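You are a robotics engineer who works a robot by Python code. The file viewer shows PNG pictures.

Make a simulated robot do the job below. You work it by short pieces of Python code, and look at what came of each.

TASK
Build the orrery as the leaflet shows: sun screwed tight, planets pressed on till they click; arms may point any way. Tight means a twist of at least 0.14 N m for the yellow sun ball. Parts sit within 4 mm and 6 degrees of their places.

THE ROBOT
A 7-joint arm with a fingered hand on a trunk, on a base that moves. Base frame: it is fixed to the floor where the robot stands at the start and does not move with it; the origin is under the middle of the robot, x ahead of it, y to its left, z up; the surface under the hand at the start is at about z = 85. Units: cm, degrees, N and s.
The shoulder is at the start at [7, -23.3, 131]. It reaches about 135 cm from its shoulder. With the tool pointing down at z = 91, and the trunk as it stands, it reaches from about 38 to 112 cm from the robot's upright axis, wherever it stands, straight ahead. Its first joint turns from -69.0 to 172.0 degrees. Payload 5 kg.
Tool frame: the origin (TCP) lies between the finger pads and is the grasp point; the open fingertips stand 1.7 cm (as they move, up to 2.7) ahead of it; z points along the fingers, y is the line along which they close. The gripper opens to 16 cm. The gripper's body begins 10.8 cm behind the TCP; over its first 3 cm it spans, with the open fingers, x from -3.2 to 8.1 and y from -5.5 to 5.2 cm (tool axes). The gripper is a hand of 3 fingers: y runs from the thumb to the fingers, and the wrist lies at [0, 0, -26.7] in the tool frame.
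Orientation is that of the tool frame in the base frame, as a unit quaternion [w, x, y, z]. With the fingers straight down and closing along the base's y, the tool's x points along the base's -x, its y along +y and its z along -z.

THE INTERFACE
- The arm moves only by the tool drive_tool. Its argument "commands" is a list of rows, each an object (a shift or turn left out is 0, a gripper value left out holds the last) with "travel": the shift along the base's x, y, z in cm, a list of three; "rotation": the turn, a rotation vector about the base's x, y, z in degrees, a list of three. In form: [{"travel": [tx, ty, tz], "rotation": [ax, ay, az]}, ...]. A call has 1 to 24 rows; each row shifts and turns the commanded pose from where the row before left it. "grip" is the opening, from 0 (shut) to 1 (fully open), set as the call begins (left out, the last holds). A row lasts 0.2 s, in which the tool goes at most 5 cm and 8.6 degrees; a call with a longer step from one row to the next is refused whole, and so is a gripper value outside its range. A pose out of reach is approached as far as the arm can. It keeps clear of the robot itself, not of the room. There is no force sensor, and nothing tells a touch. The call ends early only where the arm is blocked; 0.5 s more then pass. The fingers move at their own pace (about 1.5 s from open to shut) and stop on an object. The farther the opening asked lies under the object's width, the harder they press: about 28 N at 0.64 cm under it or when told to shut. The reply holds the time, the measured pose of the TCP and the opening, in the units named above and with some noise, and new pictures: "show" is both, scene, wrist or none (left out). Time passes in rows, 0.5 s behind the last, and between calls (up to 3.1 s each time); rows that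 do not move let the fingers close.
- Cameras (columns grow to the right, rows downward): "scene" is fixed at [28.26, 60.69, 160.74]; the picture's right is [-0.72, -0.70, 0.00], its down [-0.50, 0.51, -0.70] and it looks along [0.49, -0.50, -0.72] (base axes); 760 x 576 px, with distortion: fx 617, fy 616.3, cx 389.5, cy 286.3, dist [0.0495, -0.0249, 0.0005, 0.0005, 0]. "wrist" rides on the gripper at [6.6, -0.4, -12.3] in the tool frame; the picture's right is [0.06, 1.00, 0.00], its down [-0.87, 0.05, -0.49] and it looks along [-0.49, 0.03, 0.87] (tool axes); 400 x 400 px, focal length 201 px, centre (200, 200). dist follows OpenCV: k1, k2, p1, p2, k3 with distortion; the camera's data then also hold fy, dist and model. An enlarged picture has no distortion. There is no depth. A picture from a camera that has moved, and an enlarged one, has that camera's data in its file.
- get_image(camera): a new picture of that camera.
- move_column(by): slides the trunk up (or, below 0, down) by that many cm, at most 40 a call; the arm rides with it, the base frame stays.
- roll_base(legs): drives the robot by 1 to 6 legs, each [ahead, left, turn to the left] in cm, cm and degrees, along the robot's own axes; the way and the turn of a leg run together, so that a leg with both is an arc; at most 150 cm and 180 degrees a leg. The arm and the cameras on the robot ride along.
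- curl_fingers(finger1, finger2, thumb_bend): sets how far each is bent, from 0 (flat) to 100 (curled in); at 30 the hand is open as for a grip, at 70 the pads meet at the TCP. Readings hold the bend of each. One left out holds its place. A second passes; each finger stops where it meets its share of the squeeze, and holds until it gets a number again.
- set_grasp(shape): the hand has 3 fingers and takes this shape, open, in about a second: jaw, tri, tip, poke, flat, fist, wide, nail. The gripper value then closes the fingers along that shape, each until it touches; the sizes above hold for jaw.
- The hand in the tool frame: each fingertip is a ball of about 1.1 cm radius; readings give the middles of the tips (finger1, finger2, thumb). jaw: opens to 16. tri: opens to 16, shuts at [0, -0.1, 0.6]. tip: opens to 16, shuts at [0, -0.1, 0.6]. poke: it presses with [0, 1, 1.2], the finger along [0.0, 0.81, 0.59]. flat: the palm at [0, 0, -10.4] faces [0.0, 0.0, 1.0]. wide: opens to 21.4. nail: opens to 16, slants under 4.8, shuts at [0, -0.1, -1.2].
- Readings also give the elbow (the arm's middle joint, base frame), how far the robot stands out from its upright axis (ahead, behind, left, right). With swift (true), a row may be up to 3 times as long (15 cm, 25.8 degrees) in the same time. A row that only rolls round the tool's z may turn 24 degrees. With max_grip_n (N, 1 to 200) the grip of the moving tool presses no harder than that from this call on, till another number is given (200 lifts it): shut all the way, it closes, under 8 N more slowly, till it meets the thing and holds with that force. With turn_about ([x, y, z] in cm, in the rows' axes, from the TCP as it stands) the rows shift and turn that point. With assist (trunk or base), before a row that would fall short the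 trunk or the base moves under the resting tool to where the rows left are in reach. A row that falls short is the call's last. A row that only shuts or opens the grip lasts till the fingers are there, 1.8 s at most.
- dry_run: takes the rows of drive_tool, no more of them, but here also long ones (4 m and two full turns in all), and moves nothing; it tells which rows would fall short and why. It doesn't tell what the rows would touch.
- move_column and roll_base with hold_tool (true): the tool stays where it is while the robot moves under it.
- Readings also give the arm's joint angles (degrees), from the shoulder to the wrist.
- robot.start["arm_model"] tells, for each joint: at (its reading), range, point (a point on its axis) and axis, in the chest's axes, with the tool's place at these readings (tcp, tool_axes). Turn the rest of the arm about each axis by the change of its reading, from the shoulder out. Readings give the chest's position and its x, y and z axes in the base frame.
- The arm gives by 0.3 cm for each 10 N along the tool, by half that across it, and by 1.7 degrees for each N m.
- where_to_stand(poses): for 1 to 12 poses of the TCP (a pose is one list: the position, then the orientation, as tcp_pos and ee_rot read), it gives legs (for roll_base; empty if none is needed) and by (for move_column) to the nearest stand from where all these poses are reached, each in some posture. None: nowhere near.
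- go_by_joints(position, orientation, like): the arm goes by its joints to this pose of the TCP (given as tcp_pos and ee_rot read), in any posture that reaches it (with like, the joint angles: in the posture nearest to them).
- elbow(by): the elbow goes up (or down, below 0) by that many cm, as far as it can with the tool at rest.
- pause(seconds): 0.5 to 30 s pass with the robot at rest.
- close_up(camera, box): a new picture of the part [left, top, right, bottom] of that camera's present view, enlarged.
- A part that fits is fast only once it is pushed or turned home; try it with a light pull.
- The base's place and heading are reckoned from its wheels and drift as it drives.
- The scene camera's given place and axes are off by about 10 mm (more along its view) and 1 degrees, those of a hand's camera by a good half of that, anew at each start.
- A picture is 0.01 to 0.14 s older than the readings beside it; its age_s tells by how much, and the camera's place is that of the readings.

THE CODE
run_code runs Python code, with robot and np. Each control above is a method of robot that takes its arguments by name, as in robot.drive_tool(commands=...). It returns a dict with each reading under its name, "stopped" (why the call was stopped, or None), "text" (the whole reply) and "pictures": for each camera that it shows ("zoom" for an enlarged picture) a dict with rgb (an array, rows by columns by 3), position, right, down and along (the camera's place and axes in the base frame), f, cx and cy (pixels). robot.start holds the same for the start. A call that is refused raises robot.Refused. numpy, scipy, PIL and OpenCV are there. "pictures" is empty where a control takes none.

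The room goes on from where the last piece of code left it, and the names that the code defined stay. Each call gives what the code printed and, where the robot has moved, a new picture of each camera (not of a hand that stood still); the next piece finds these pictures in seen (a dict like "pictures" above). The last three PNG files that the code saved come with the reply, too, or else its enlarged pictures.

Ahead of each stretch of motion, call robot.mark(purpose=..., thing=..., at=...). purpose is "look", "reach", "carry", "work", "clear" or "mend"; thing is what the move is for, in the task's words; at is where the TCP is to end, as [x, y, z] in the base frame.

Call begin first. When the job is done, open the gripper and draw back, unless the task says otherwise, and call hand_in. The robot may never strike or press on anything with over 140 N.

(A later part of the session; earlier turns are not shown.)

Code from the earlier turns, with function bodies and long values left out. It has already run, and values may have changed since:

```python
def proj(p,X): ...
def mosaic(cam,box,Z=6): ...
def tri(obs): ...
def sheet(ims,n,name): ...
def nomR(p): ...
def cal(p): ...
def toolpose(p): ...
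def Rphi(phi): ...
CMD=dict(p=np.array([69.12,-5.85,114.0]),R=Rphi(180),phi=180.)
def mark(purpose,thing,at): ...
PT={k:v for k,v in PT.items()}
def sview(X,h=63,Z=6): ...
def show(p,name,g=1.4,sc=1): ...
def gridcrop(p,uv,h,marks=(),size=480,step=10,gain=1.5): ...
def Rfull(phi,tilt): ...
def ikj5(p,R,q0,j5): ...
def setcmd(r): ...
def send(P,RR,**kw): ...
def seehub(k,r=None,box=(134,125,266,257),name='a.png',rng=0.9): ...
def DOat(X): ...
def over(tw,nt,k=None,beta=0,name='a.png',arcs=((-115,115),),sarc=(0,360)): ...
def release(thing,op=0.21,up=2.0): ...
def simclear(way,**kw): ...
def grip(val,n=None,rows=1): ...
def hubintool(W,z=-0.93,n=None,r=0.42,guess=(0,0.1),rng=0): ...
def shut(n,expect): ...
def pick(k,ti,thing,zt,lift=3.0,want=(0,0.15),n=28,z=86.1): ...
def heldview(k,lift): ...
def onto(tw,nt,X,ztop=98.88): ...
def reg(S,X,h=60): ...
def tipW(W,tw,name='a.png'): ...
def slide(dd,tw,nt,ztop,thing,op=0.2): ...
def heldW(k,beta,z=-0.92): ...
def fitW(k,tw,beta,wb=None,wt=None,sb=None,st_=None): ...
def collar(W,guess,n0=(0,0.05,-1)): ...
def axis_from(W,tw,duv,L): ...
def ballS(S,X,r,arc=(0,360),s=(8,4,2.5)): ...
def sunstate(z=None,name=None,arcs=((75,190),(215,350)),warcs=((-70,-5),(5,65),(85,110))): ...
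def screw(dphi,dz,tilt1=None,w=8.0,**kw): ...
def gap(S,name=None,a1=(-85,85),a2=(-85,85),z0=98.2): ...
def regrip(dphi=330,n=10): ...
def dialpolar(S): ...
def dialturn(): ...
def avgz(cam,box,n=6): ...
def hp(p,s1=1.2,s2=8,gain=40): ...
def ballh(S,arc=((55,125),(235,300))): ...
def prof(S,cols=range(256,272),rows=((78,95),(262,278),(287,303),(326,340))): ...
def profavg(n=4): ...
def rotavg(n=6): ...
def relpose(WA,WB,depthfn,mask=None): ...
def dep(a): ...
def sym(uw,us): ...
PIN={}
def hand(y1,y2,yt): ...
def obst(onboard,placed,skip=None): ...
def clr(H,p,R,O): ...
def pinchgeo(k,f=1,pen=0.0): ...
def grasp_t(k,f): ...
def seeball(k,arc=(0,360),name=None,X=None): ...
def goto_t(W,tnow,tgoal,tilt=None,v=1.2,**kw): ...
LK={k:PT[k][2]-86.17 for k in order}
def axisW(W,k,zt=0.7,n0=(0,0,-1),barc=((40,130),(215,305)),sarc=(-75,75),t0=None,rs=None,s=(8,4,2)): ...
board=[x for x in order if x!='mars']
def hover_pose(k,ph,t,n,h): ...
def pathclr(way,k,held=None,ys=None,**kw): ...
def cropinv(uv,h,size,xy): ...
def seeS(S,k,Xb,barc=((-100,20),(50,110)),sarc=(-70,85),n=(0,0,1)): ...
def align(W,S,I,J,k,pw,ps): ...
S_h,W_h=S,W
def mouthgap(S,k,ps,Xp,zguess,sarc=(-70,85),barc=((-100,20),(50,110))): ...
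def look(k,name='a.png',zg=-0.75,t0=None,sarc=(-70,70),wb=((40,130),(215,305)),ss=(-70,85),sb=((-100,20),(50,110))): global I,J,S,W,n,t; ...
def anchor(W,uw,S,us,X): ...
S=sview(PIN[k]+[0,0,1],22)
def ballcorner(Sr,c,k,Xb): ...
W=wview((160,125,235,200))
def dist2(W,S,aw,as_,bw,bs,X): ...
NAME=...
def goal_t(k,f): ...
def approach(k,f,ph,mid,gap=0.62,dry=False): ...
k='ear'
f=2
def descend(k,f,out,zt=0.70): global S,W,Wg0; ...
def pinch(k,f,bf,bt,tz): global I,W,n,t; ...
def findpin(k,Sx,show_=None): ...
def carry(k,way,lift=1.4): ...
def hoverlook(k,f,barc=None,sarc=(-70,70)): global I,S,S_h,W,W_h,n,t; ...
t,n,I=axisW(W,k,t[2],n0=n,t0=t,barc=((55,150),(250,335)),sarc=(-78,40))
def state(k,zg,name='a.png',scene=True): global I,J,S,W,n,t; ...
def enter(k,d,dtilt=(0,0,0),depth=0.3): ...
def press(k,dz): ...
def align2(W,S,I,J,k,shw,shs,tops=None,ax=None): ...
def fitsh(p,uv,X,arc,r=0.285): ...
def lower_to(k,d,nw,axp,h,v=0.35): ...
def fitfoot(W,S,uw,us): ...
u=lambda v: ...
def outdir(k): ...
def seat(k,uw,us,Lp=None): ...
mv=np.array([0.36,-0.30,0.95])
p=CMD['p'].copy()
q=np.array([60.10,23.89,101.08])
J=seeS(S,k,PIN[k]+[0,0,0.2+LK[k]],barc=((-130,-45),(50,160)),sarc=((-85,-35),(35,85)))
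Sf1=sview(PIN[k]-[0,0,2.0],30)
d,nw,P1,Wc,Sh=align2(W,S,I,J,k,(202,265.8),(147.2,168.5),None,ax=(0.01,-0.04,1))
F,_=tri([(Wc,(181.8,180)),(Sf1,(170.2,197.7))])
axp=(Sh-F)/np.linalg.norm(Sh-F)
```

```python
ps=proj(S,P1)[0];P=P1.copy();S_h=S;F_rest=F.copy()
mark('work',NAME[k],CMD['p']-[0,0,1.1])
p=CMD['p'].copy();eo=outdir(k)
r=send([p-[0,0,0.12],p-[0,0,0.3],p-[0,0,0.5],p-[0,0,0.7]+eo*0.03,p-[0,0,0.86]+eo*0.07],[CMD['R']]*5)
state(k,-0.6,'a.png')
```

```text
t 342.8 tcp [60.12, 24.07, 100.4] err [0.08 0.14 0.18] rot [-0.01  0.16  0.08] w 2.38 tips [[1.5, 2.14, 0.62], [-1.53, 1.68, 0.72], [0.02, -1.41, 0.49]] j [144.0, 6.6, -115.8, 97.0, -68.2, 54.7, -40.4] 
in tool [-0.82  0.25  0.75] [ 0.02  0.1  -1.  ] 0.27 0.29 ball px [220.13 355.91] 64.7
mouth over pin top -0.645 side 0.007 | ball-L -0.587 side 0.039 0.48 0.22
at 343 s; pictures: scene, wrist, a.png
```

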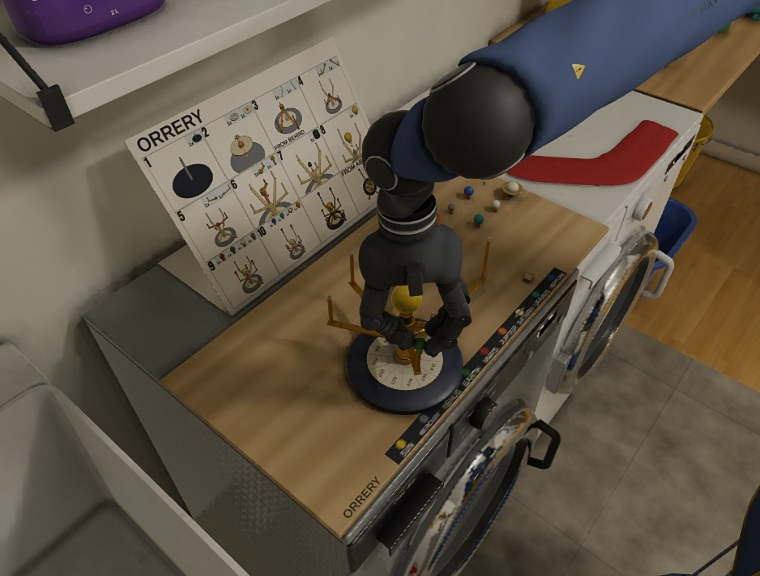

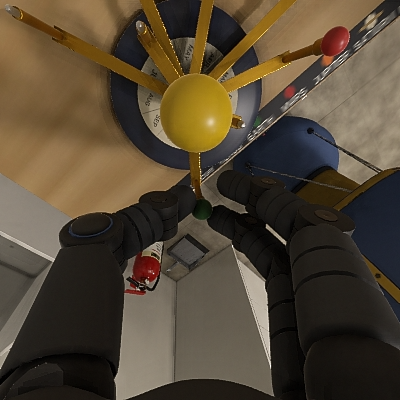

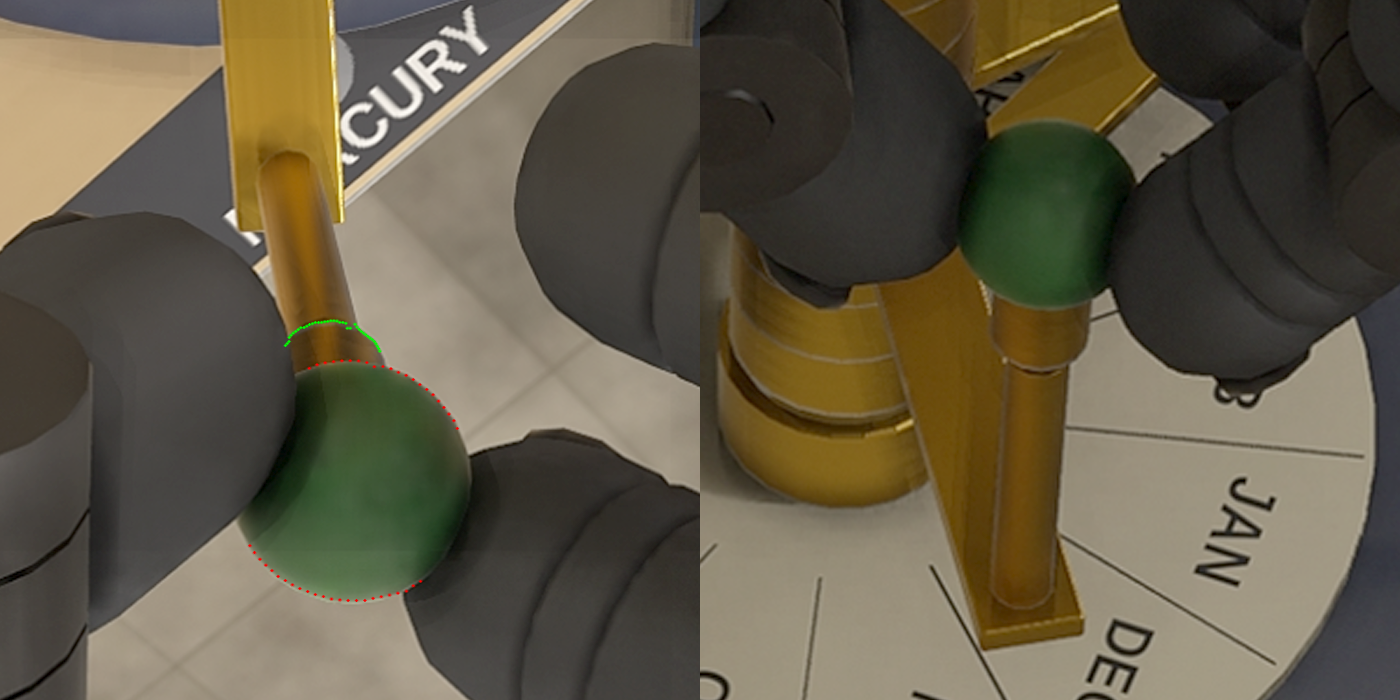

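```python
p=CMD['p'].copy()
r=send([p-[0,0,a]+eo*b for a,b in((0.12,0.08),(0.26,0.15),(0.4,0.2),(0.5,0.24))],[CMD['R']]*4)
state(k,-1.2,'a.png')
```

```text
t 343.8 tcp [59.9, 24.21, 99.89] err [0.06 0.16 0.17] rot [ 0.02  0.27 -0.03] w 2.38 tips [[1.5, 2.14, 0.62], [-1.53, 1.68, 0.72], [0.02, -1.41, 0.49]] j [143.7, 6.7, -115.5, 97.5, -68.0, 54.1, -39.7] 
in tool [-0.82  0.25  0.75] [ 0.01  0.1  -0.99] 0.22 0.39 ball px [220.1  355.97] 64.7
mouth over pin top -1.407 side 0.076 | ball-L -1.347 side 0.114 0.24 0.14
at 344 s; pictures: scene, wrist, a.png
```

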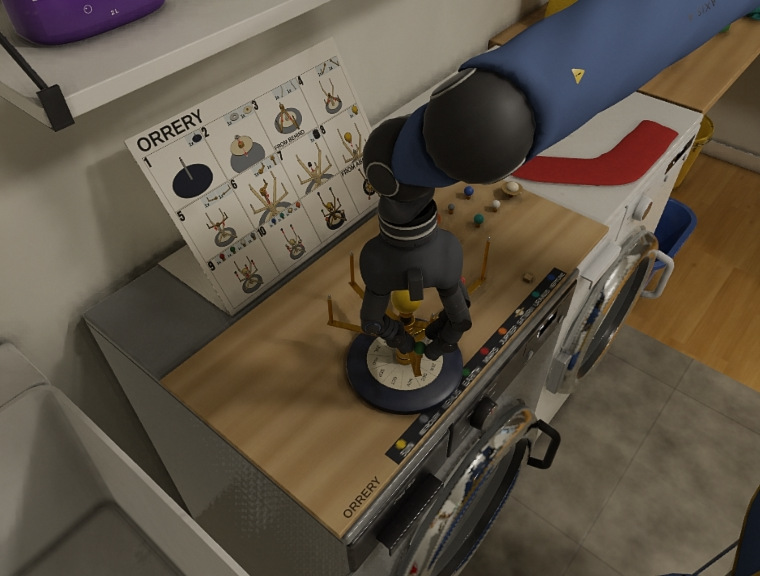

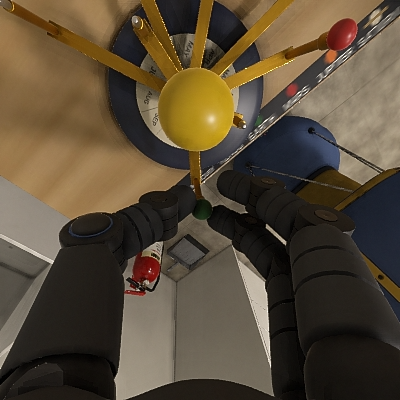

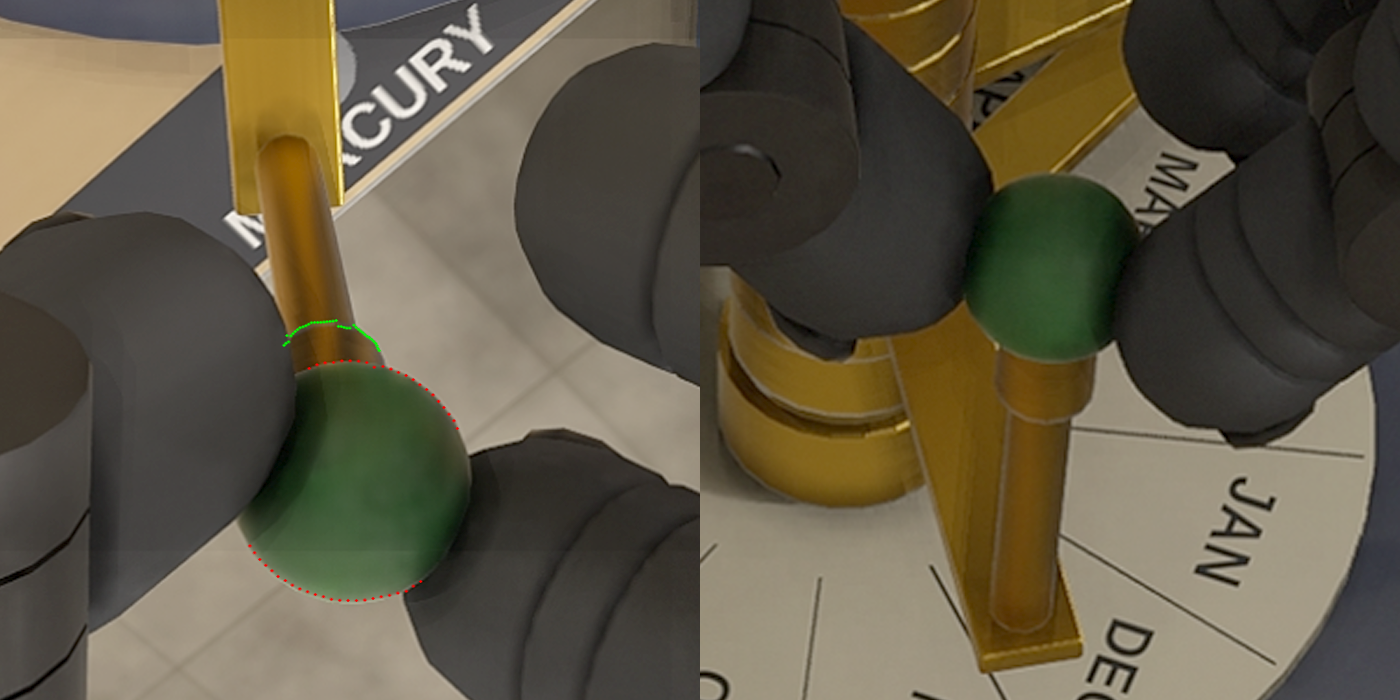

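```python
F=seat(k,cropinv(I['uv']+[0,-70],190,700,(288,162)),cropinv(proj(S,PIN[k]-[0,0,0.8])[0],150,700,(321,605)))
```

```text
foot-mouth 3.618 [-0.04  0.01  1.  ] planet [ 0.01 -0.04  1.  ] foot-ball-L 3.626 foot [59.24 24.89 94.14]
at 344 s; pictures: b.png
```

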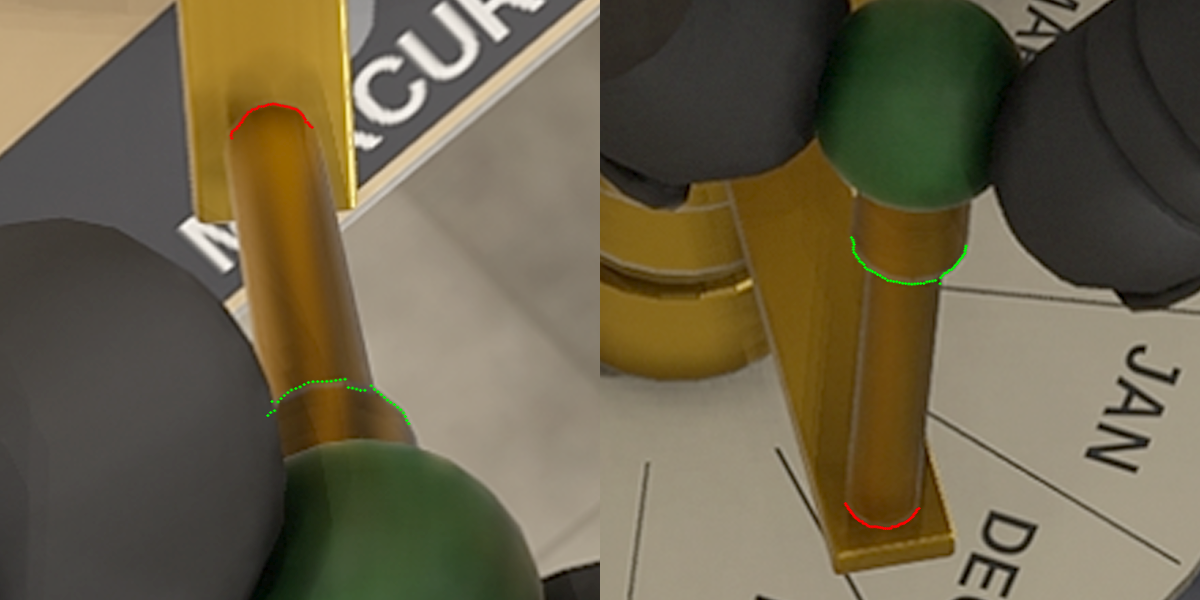

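```python
p=CMD['p'].copy()
r=send([p-[0,0,a]+eo*b for a,b in((0.12,0.05),(0.25,0.1),(0.35,0.14))],[CMD['R']]*3)
state(k,-1.85,'a.png')
```

```text
t 344.7 tcp [59.78, 24.27, 99.49] err [0.06 0.14 0.12] rot [ 0.02  0.27 -0.03] w 2.37 tips [[1.5, 2.14, 0.62], [-1.53, 1.68, 0.72], [0.02, -1.41, 0.49]] j [143.4, 6.7, -115.3, 97.8, -67.9, 53.8, -39.2] 
in tool [-0.83  0.25  0.75] [-0.    0.08 -1.  ] 0.41 0.26 ball px [220.33 356.61] 64.7
mouth over pin top -1.708 side 0.179 | ball-L -1.802 side 0.214 0.25 0.22
at 345 s; pictures: scene, wrist, a.png
```

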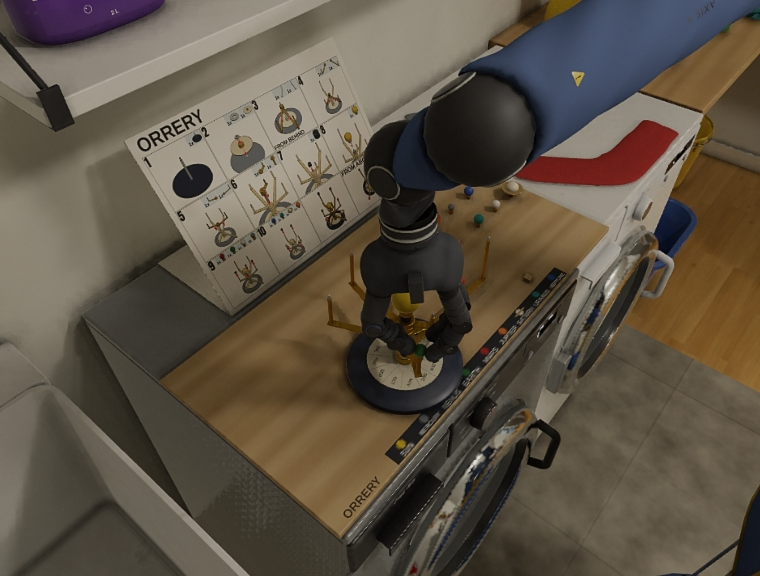

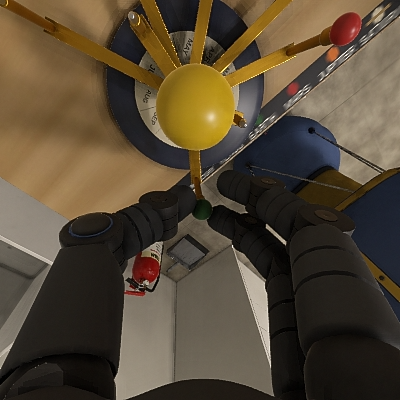

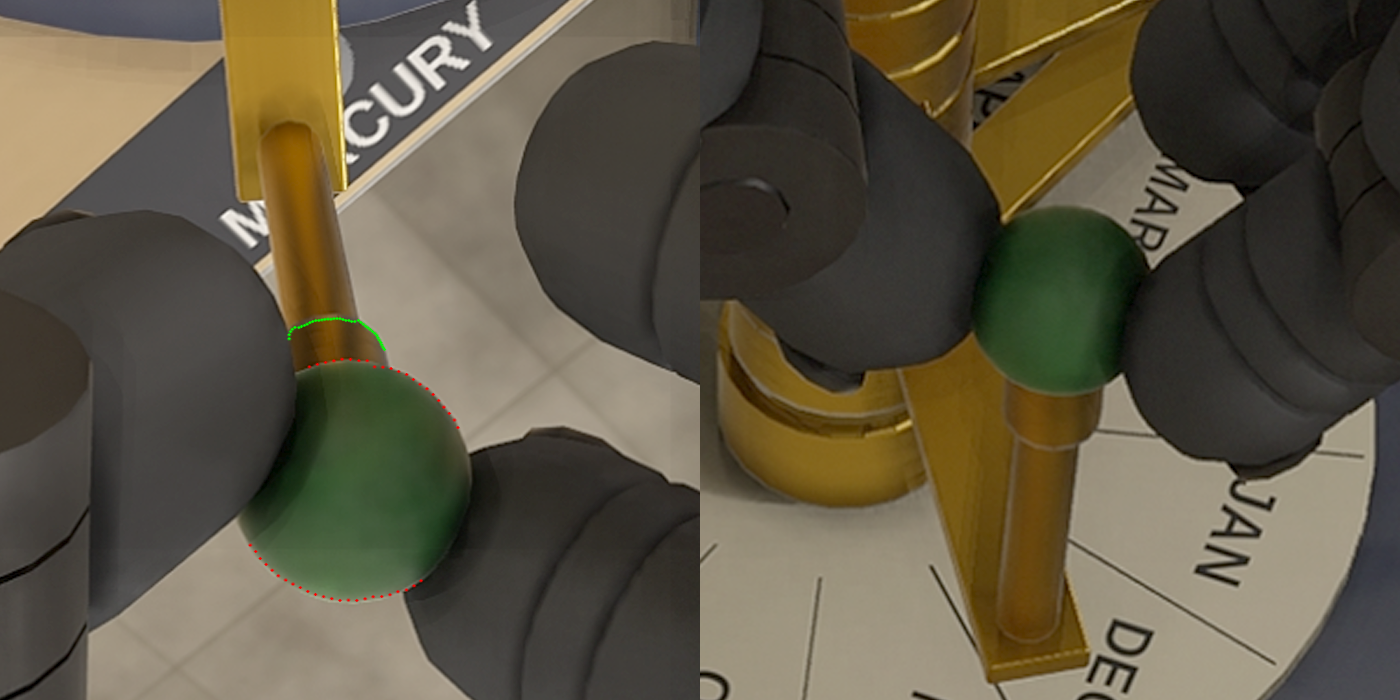

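```python
F=seat(k,cropinv(I['uv']+[0,-70],190,700,(290,148)),cropinv(proj(S,PIN[k]-[0,0,0.8])[0],150,700,(330,615)))
Sx4=cal(mosaic('scene',[380,280,460,390]));show(Sx4,'a.png',g=1.7,sc=2)
```

```text
foot-mouth 3.549 [-0.07  0.03  1.  ] planet [-0.01 -0.01  1.  ] foot-ball-L 3.488 foot [59.14 24.87 94.12]
at 345 s; pictures: b.png, a.png
```

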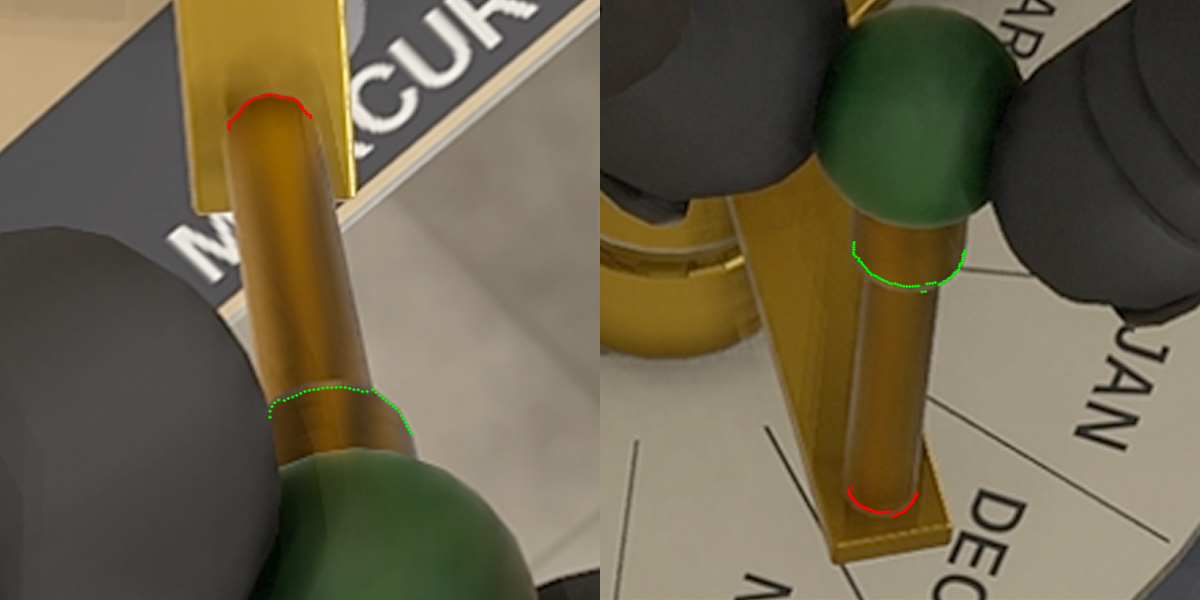

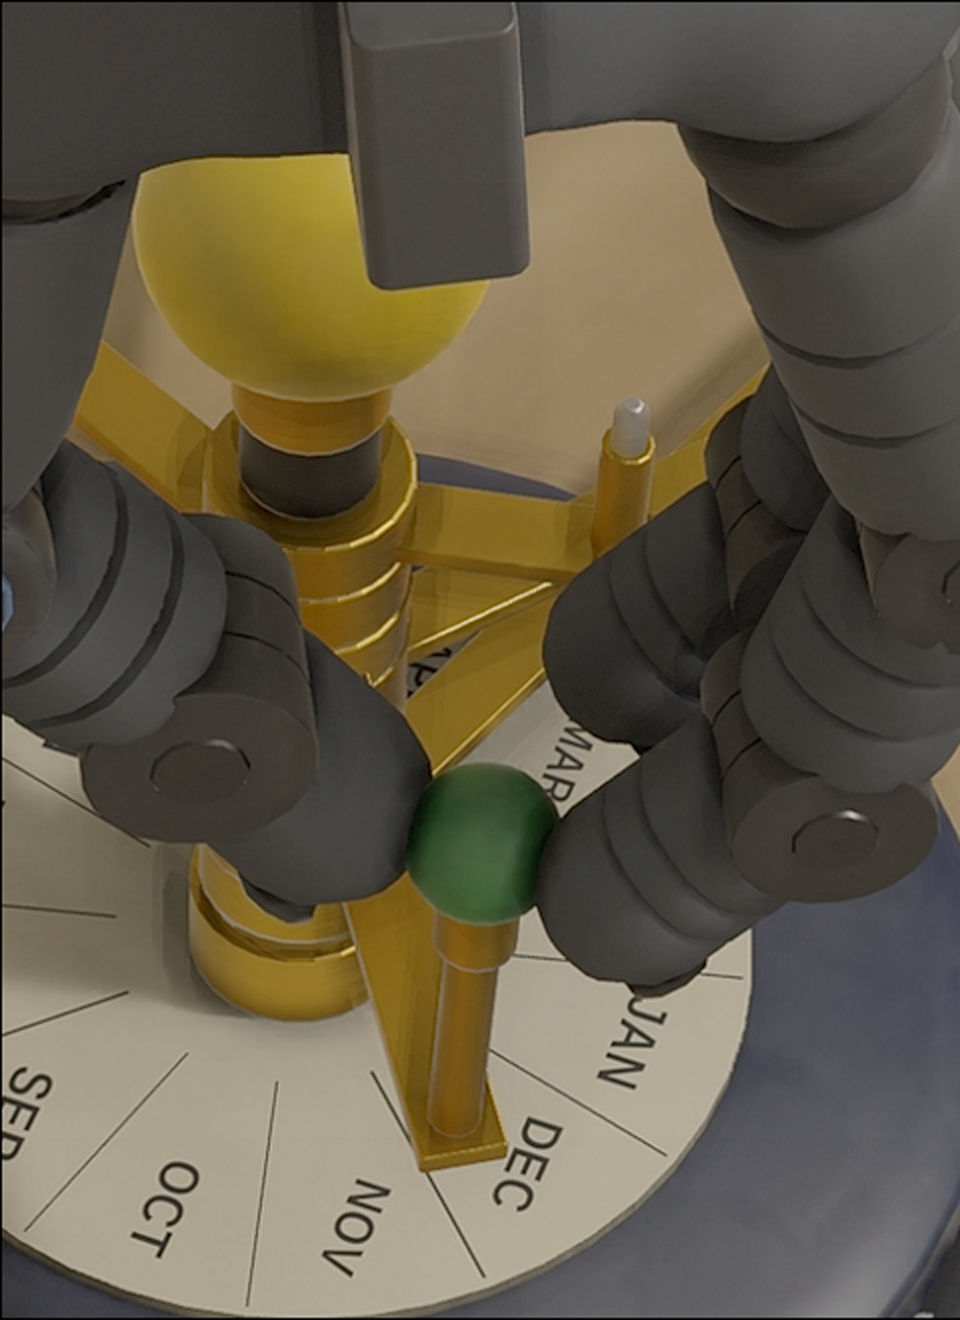

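```python
cw=cropinv(I['uv']+[0,-70],190,700,(292,190));cs=cropinv(proj(S,PIN[k]-[0,0,0.8])[0],150,700,(338,660))
sheet([gridcrop(W_h,(184,200),35,size=700,step=5),gridcrop(W,cw,35,size=700,step=5),gridcrop(Sf1,(174,212),28,size=700,step=5),gridcrop(S,cs,28,size=700,step=5)],2,'a.png');print(cw,cs)
```

```text
[188.79 199.41] [202.07 288.07]
at 345 s; pictures: a.png
```

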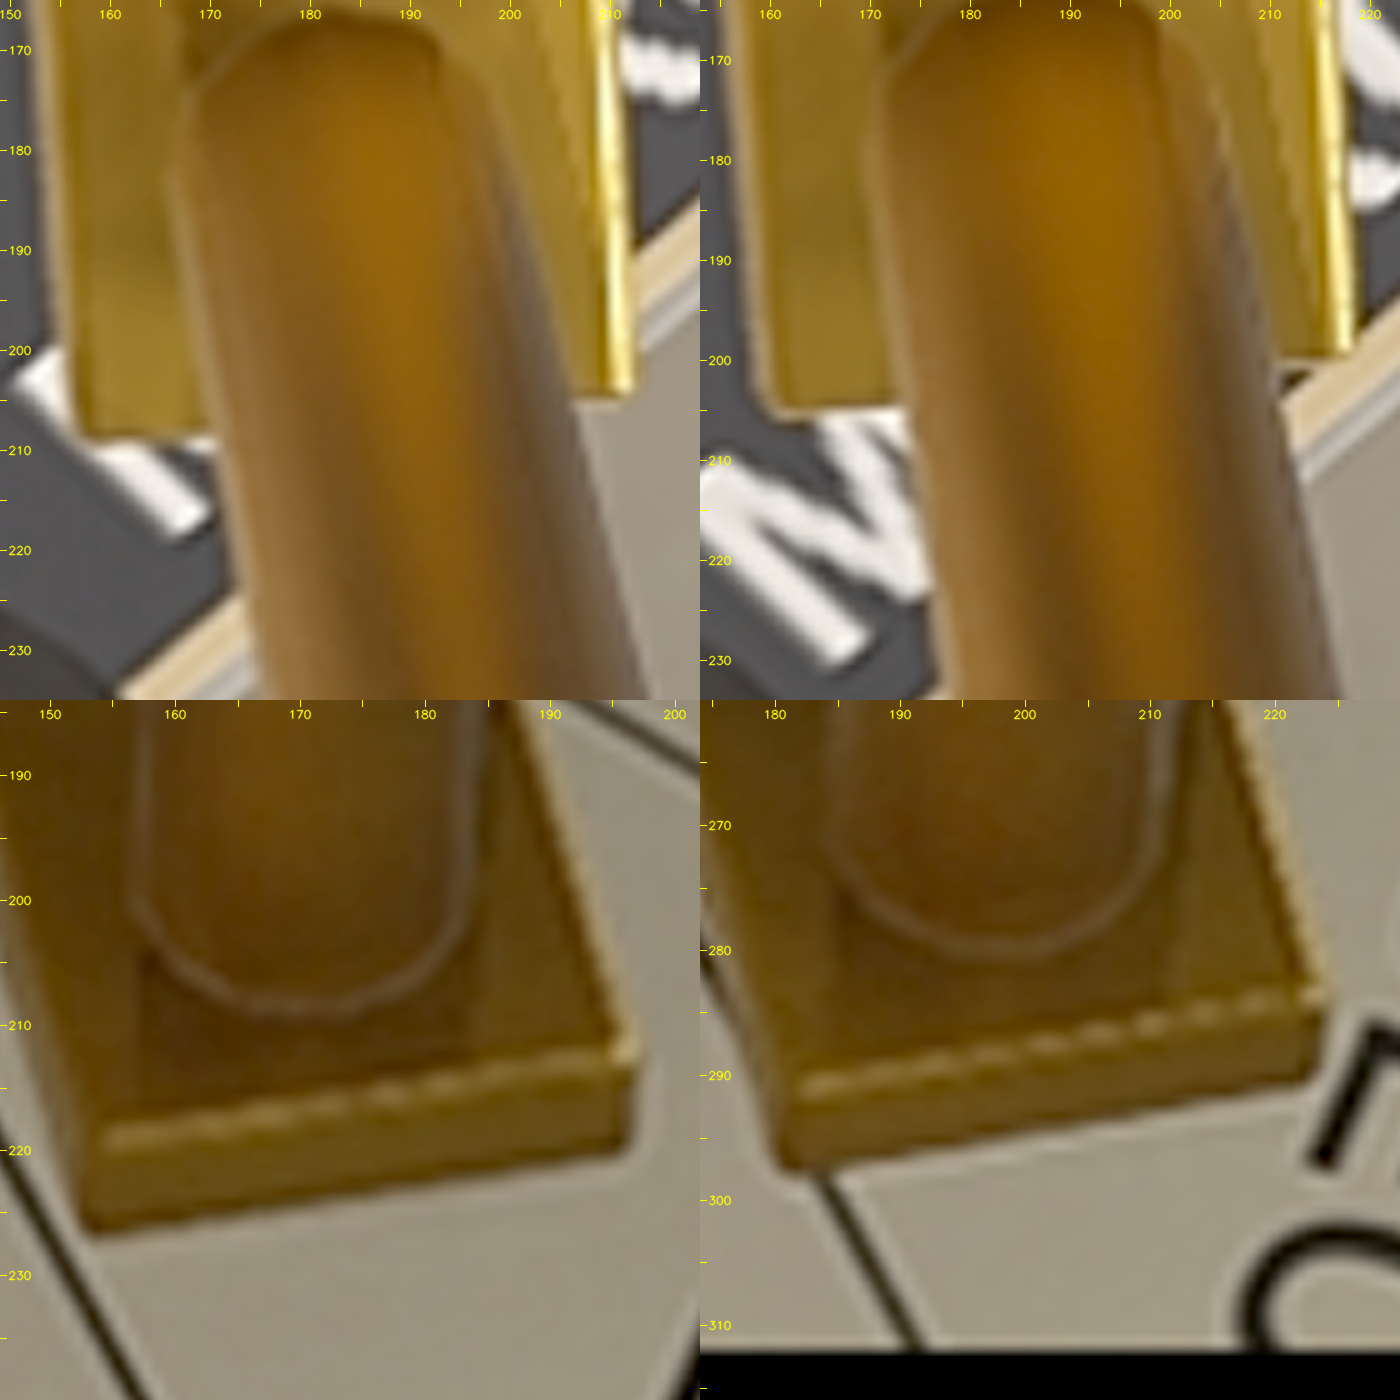

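```python
Wc0=anchor(W_h,(202,265.8),S_h,(147.2,168.5),P-[0,0,0.74])
E0,_=tri([(Wc0,(184.75,206.75)),(Sf1,(175.25,215.8))]);Sh0,_=tri([(Wc0,(202,265.8)),(S_h,(147.2,168.5))])
ax0=np.array([0.02,-0.04,1]);ax0/=np.linalg.norm(ax0);Dseat=np.linalg.norm(Sh0+LK[k]*ax0-E0);print('seated',Dseat,(Sh0-E0).round(3))
v,rr=dist2(W,S,(189.25,202.6),(202.7,287.15),I['uv'],J['uv'],P+[-0.3,0.2,0.3]);print(v,np.linalg.norm(v),rr)
```

```text
seated 5.027857810427116 [ 0.48 -0.42  3.37]
[ 0.12 -0.19  5.12] 5.1276578768715 0.003
at 345 s; pictures: none, as the robot has not moved
```

```python
def pressto(k,dmouth,dtilt,N=4):
    ph=CMD['phi'];tm=t-LK[k]*n;m0=CMD['p']+CMD['R']@tm;t0=np.array(CMD['tilt']);S_=np.arange(1,N+1)/N
    RR=[Rfull(ph,t0+np.array(dtilt)*s) for s in S_];Pp=[m0+np.array(dmouth)*s-R@tm for s,R in zip(S_,RR)]
    r=send(Pp,RR);CMD['tilt']=t0+np.array(dtilt);return r
pressto(k,eo*0.06-[0,0,0.15],(-2.6,-4.0,0))
state(k,-2.1,'b.png')
def corners(cwxy,csxy):
    cw=cropinv(I['uv']+[0,-70],190,700,cwxy);cs=cropinv(proj(S,PIN[k]-[0,0,0.8])[0],150,700,csxy)
    sheet([gridcrop(W,cw,40,size=700,step=5),gridcrop(S,cs,32,size=700,step=5)],2,'a.png')
corners((292,190),(338,660))
```

```text
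t 345.8 tcp [59.7, 24.49, 99.32] err [0.2  0.22 0.03] rot [-0.34  0.46 -0.3 ] w 2.37 tips [[1.5, 2.14, 0.62], [-1.53, 1.68, 0.72], [0.02, -1.41, 0.49]] j [145.0, 4.2, -116.0, 98.1, -69.3, 52.2, -39.1] 
in tool [-0.8   0.26  0.75] [-0.    0.08 -1.  ] 0.43 0.24 ball px [221.02 354.67] 64.7
mouth over pin top -2.126 side 0.097 | ball-L -2.296 side 0.169 0.39 0.29
at 346 s; pictures: scene, wrist, b.png, a.png
```

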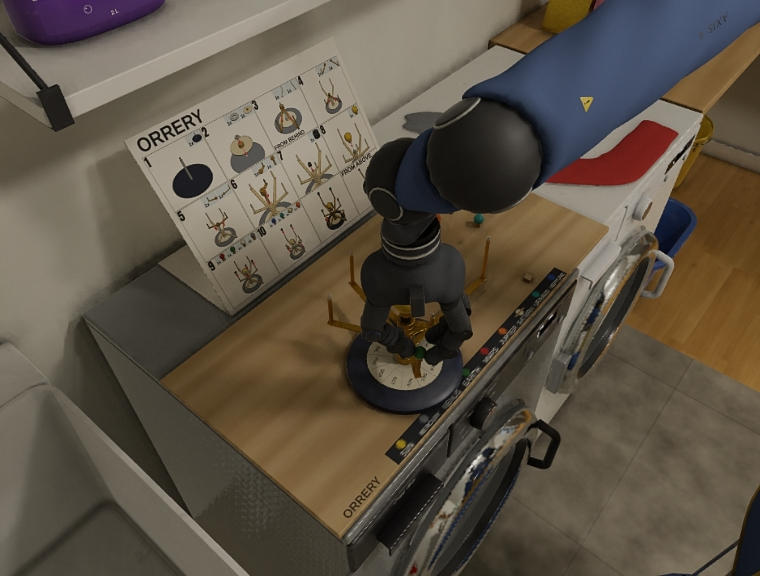

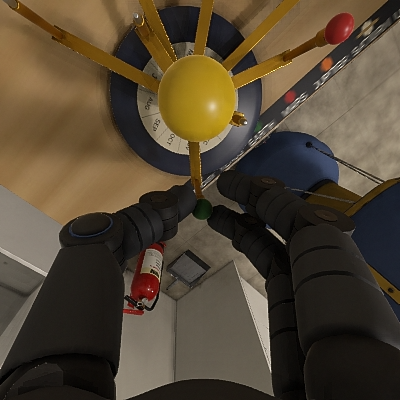

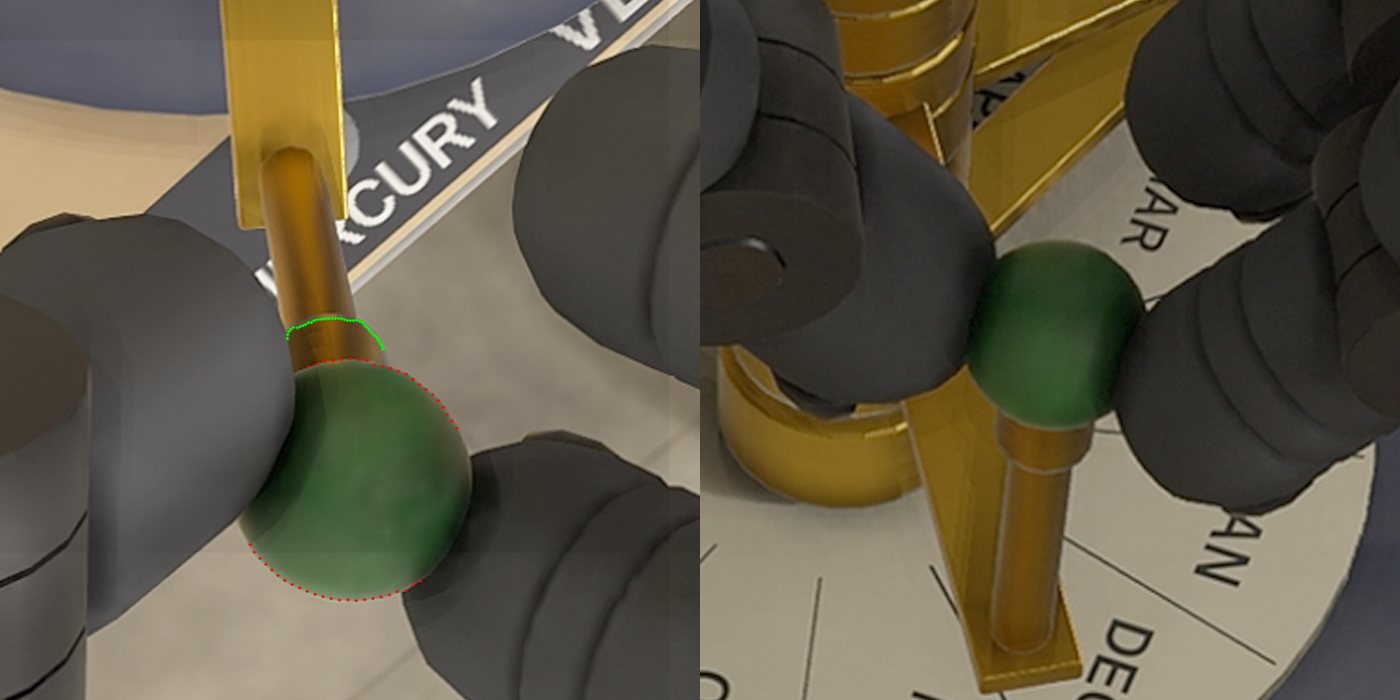

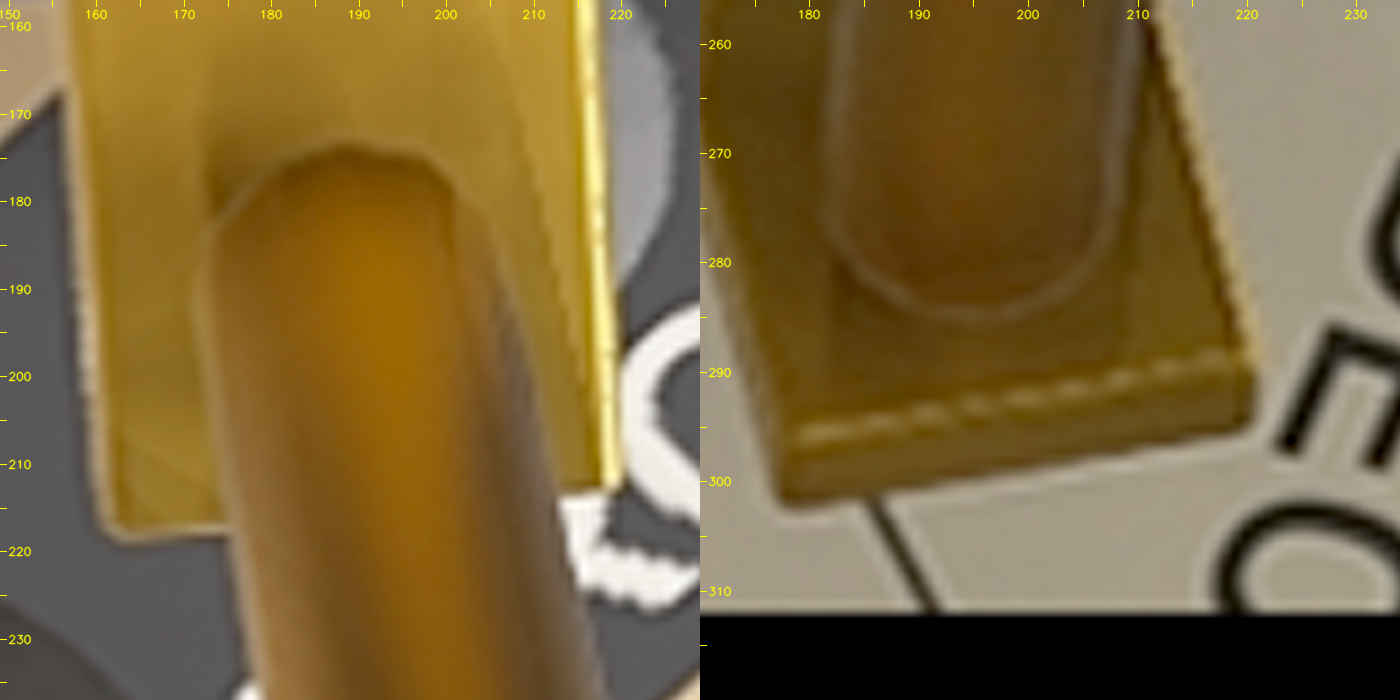

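```python
v,rr=dist2(W,S,((161.3+220)/2,(218.7+213)/2),((178.3+220.5)/2,(296+288.3)/2),I['uv'],J['uv'],P+[-0.5,0.4,0.1]);print(v,np.linalg.norm(v),rr,'gap',np.linalg.norm(v)-Dseat)
o,R=toolpose(W);print(R@n)
```

```text
[-0.01 -0.06  5.04] 5.035446303400472 0.009 gap 0.007588492973356509
[-0.06  0.04  1.  ]
at 346 s; pictures: none, as the robot has not moved
```

```python
pressto(k,-eo*0.58+[0,0,1.22],(2.6,4.0,0),N=5)
state(k,-0.3,'b.png')
corners((292,215),(338,600))
```

```text
t 347.2 tcp [60.23, 24.11, 100.58] err [0.07 0.26 0.14] rot [-0.27  0.13 -0.13] w 2.39 tips [[1.5, 2.14, 0.62], [-1.53, 1.68, 0.72], [0.02, -1.41, 0.49]] j [144.0, 6.5, -115.8, 96.8, -68.7, 54.7, -40.8] 
in tool [-0.77  0.22  0.75] [ 0.05  0.08 -1.  ] 0.24 0.29 ball px [218.59 352.45] 64.6
mouth over pin top -0.414 side -0.055 | ball-L -0.315 side -0.059 0.35 0.11
at 347 s; pictures: scene, wrist, b.png, a.png
```

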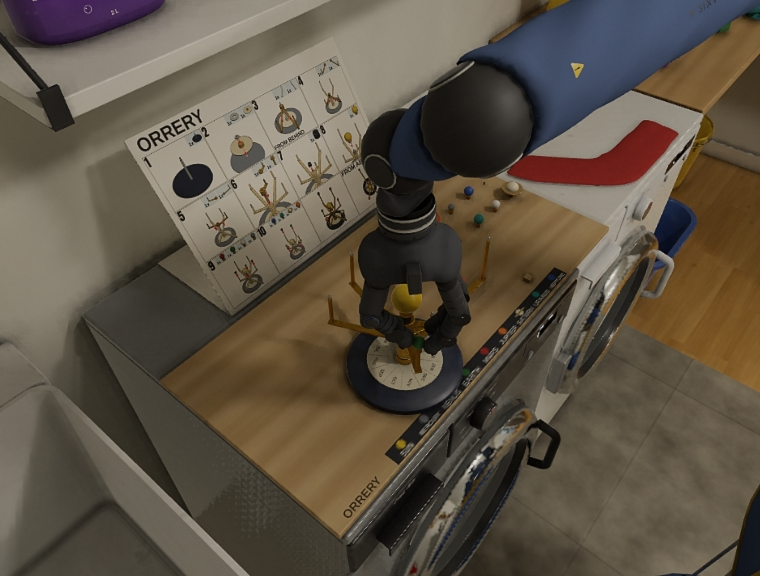

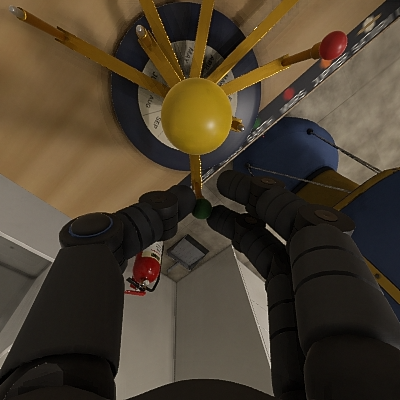

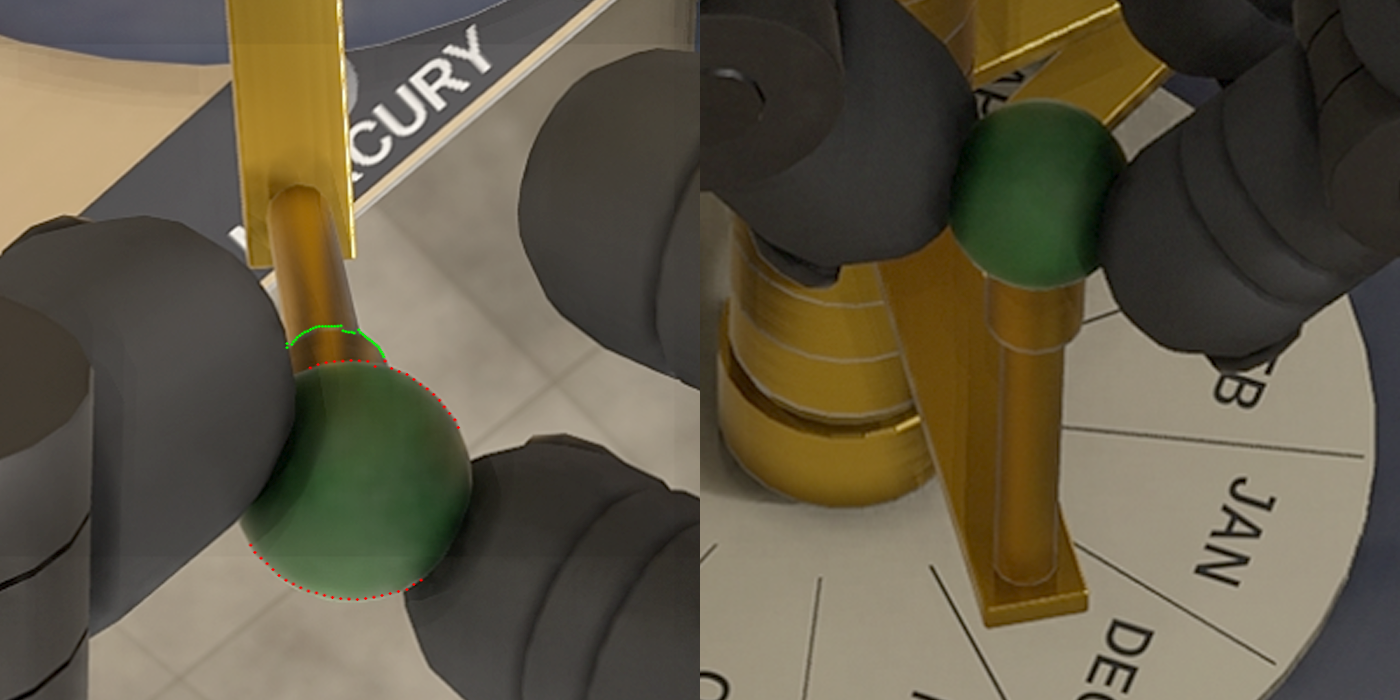

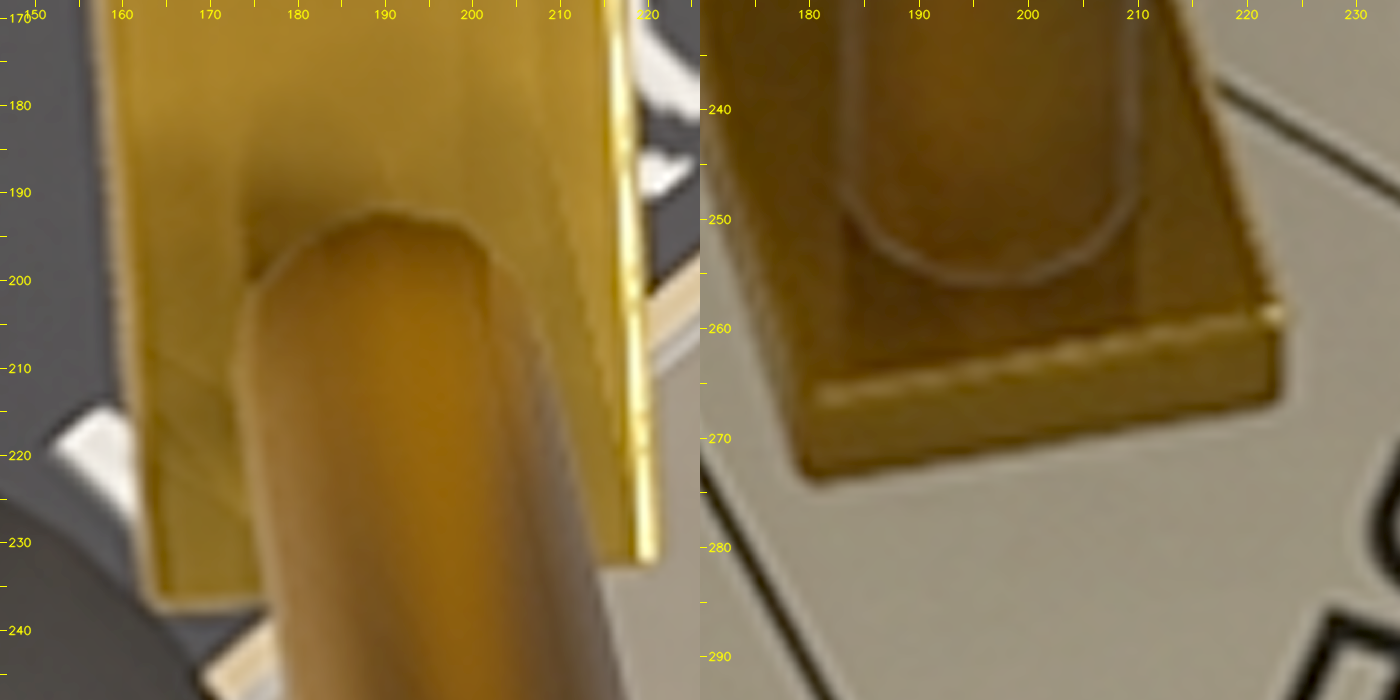

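```python
v,rr=dist2(W,S,((163+221.3)/2,(238+232.7)/2),((180.3+223)/2,(266.5+258.6)/2),I['uv'],J['uv'],P+[0.1,-0.1,1.1]);print(v,np.linalg.norm(v),rr,'gap',np.linalg.norm(v)-Dseat)
```

```text
[ 0.65 -0.47  4.98] 5.047009298784624 0.001 gap 0.01915148835750813
at 347 s; pictures: none, as the robot has not moved
```

```python
placed=['mars','ear']
def options(k,phis=np.arange(200,421,10)):
    print('        ',' '.join('%4d'%x for x in phis))
    for f in(1,2):
        t_,yf,yt=pinchgeo(k,f);yo=yf+0.6;H=hand(yo,yo,-yo-0.1)
        O=obst(board,placed,k);a=[min(clr(H,PT[k]-Rphi(ph)@t_+[0,0,dz],Rphi(ph),O) for dz in(0,0.7,1.5)) for ph in phis]
        C=PIN[k]+[0,0,LK[k]-0.74];b=[min(clr(H,C-Rphi(ph)@t_+[0,0,dz],Rphi(ph),O) for dz in(-0.4,0,0.7,1.5,2.5)) for ph in phis]
        print(f,'pick  ',' '.join('%4.1f'%min(x,9) for x in a));print(f,'place ',' '.join('%4.1f'%min(x,9) for x in b))
print(board);options('ven');board.remove('ven');placed.append('ven');options('mer');board.append('ven');placed.remove('ven')
```

```text
['ven', 'mer', 'nep', 'ura', 'sat', 'jup']
          200  210  220  230  240  250  260  270  280  290  300  310  320  330  340  350  360  370  380  390  400  410  420
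1 pick   -0.3 -0.3 -0.3 -0.0  0.4  0.8  0.8  0.8  1.1  1.4  1.0  0.4 -0.3 -0.7 -1.1 -1.3 -1.2 -1.0 -1.2 -1.6 -1.6 -1.5 -1.0
1 place   1.1  0.4 -0.3 -1.0 -1.7 -2.2 -2.3 -1.8 -1.9 -2.6 -2.6 -2.0 -1.2 -0.6 -0.2  0.4  0.9  1.3  0.7  0.0 -0.6 -1.2 -1.5
2 pick   -1.0 -0.8 -0.6 -0.2  0.3  0.8  1.3  1.0  0.4 -0.1 -0.5 -1.0 -1.6 -1.6 -1.6 -1.3 -1.1 -1.2 -1.2 -1.1 -0.7 -0.3 -0.1
2 place  -0.5 -1.0 -1.8 -2.6 -2.7 -2.1 -1.6 -2.2 -2.3 -1.8 -1.2 -0.5  0.2  1.0  1.4  1.8  2.2  2.6  2.2  1.6  0.9  0.3 -0.3
          200  210  220  230  240  250  260  270  280  290  300  310  320  330  340  350  360  370  380  390  400  410  420
1 pick   -0.7 -1.1 -1.2 -0.9 -0.2  0.4  0.3  0.3  0.6  0.3 -0.1 -0.1  0.1  0.1 -0.1 -0.2 -0.1  0.1  0.0 -0.4 -0.4 -0.2  0.3
1 place  -1.4 -0.8 -0.3 -0.3 -0.7 -1.1 -1.7 -2.3 -2.8 -3.2 -2.9 -2.5 -1.9 -1.3 -0.7 -0.2  0.4  0.9  0.9  0.6  0.2 -0.2 -0.5
2 pick   -0.7 -0.5 -0.1  0.1 -0.1 -0.1  0.2  0.6  0.3  0.3  0.5  0.4 -0.1 -0.4 -0.4 -0.0  0.2 -0.1 -0.2 -0.1  0.1  0.5  1.0
2 place  -0.1  0.3  0.6  0.7  0.8  0.3 -0.3 -0.8 -1.4 -2.0 -2.6 -2.9 -3.1 -2.7 -2.2 -1.5 -1.0 -0.6 -0.2 -0.4 -0.9 -1.5 -2.0
at 347 s; pictures: none, as the robot has not moved
```

```python
def leave(k,op,up=2.6):
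    mark('clear',NAME[k],CMD['p']+[0,0,up]);p=CMD['p'].copy()
    return send([p-[0,0,0.1],p-[0,0,0.1],p+[0,0,0.5],p+[0,0,up*0.6],p+[0,0,up]],[CMD['R']]*5,grip=op)
PIN['ear']=np.array([59.35,24.58,98.5])
tg,yf=goal_t('ven',2);leave('ear',round((2*(yf+0.62)-2.2)/16,3))
k='ven';f=2;ph=262;p=CMD['p'].copy()
out=approach(k,f,ph,[(p+[0,-2,2.5],316,CMD['tilt']*0.7),([63,10,105.5],300,[0,0,0]),([73,-8,102],275),([77.5,-15.5,97],264)])
```

```text
t 348.7 tcp [60.28, 24.11, 103.09] err [0.12 0.26 0.05] rot [-0.27  0.13 -0.13] w 2.37 tips [[1.53, 2.29, 0.65], [-1.51, 2.2, 0.63], [-0.05, -2.42, 0.46]] j [145.9, 5.8, -116.5, 94.7, -70.2, 57.3, -43.4] 
clearance [2.5 1.6 1.6 3.6 4.6 5.6 4.7 4.  4.4 6.5 8.8 7.6 4.8 2.4 1.6]
shelf room min 11.47 end 14.24 [ 144.   41. -135.  105.  -76.   35.  -16.]
t 352.2 tcp [77.73, -17.5, 90.64] err [0.11 0.17 0.14] rot [ 0.12  0.67 -0.19] w 2.37 tips [[1.53, 2.29, 0.65], [-1.51, 2.2, 0.63], [-0.05, -2.42, 0.46]] j [145.2, 39.9, -136.8, 105.3, -74.3, 36.4, -15.7] 
ven in tool by z [-0.86 -0.02  2.8 ] by size [-0.86 -0.02  2.8 ] e 0.12
at 352 s; pictures: scene, wrist, a.png
```

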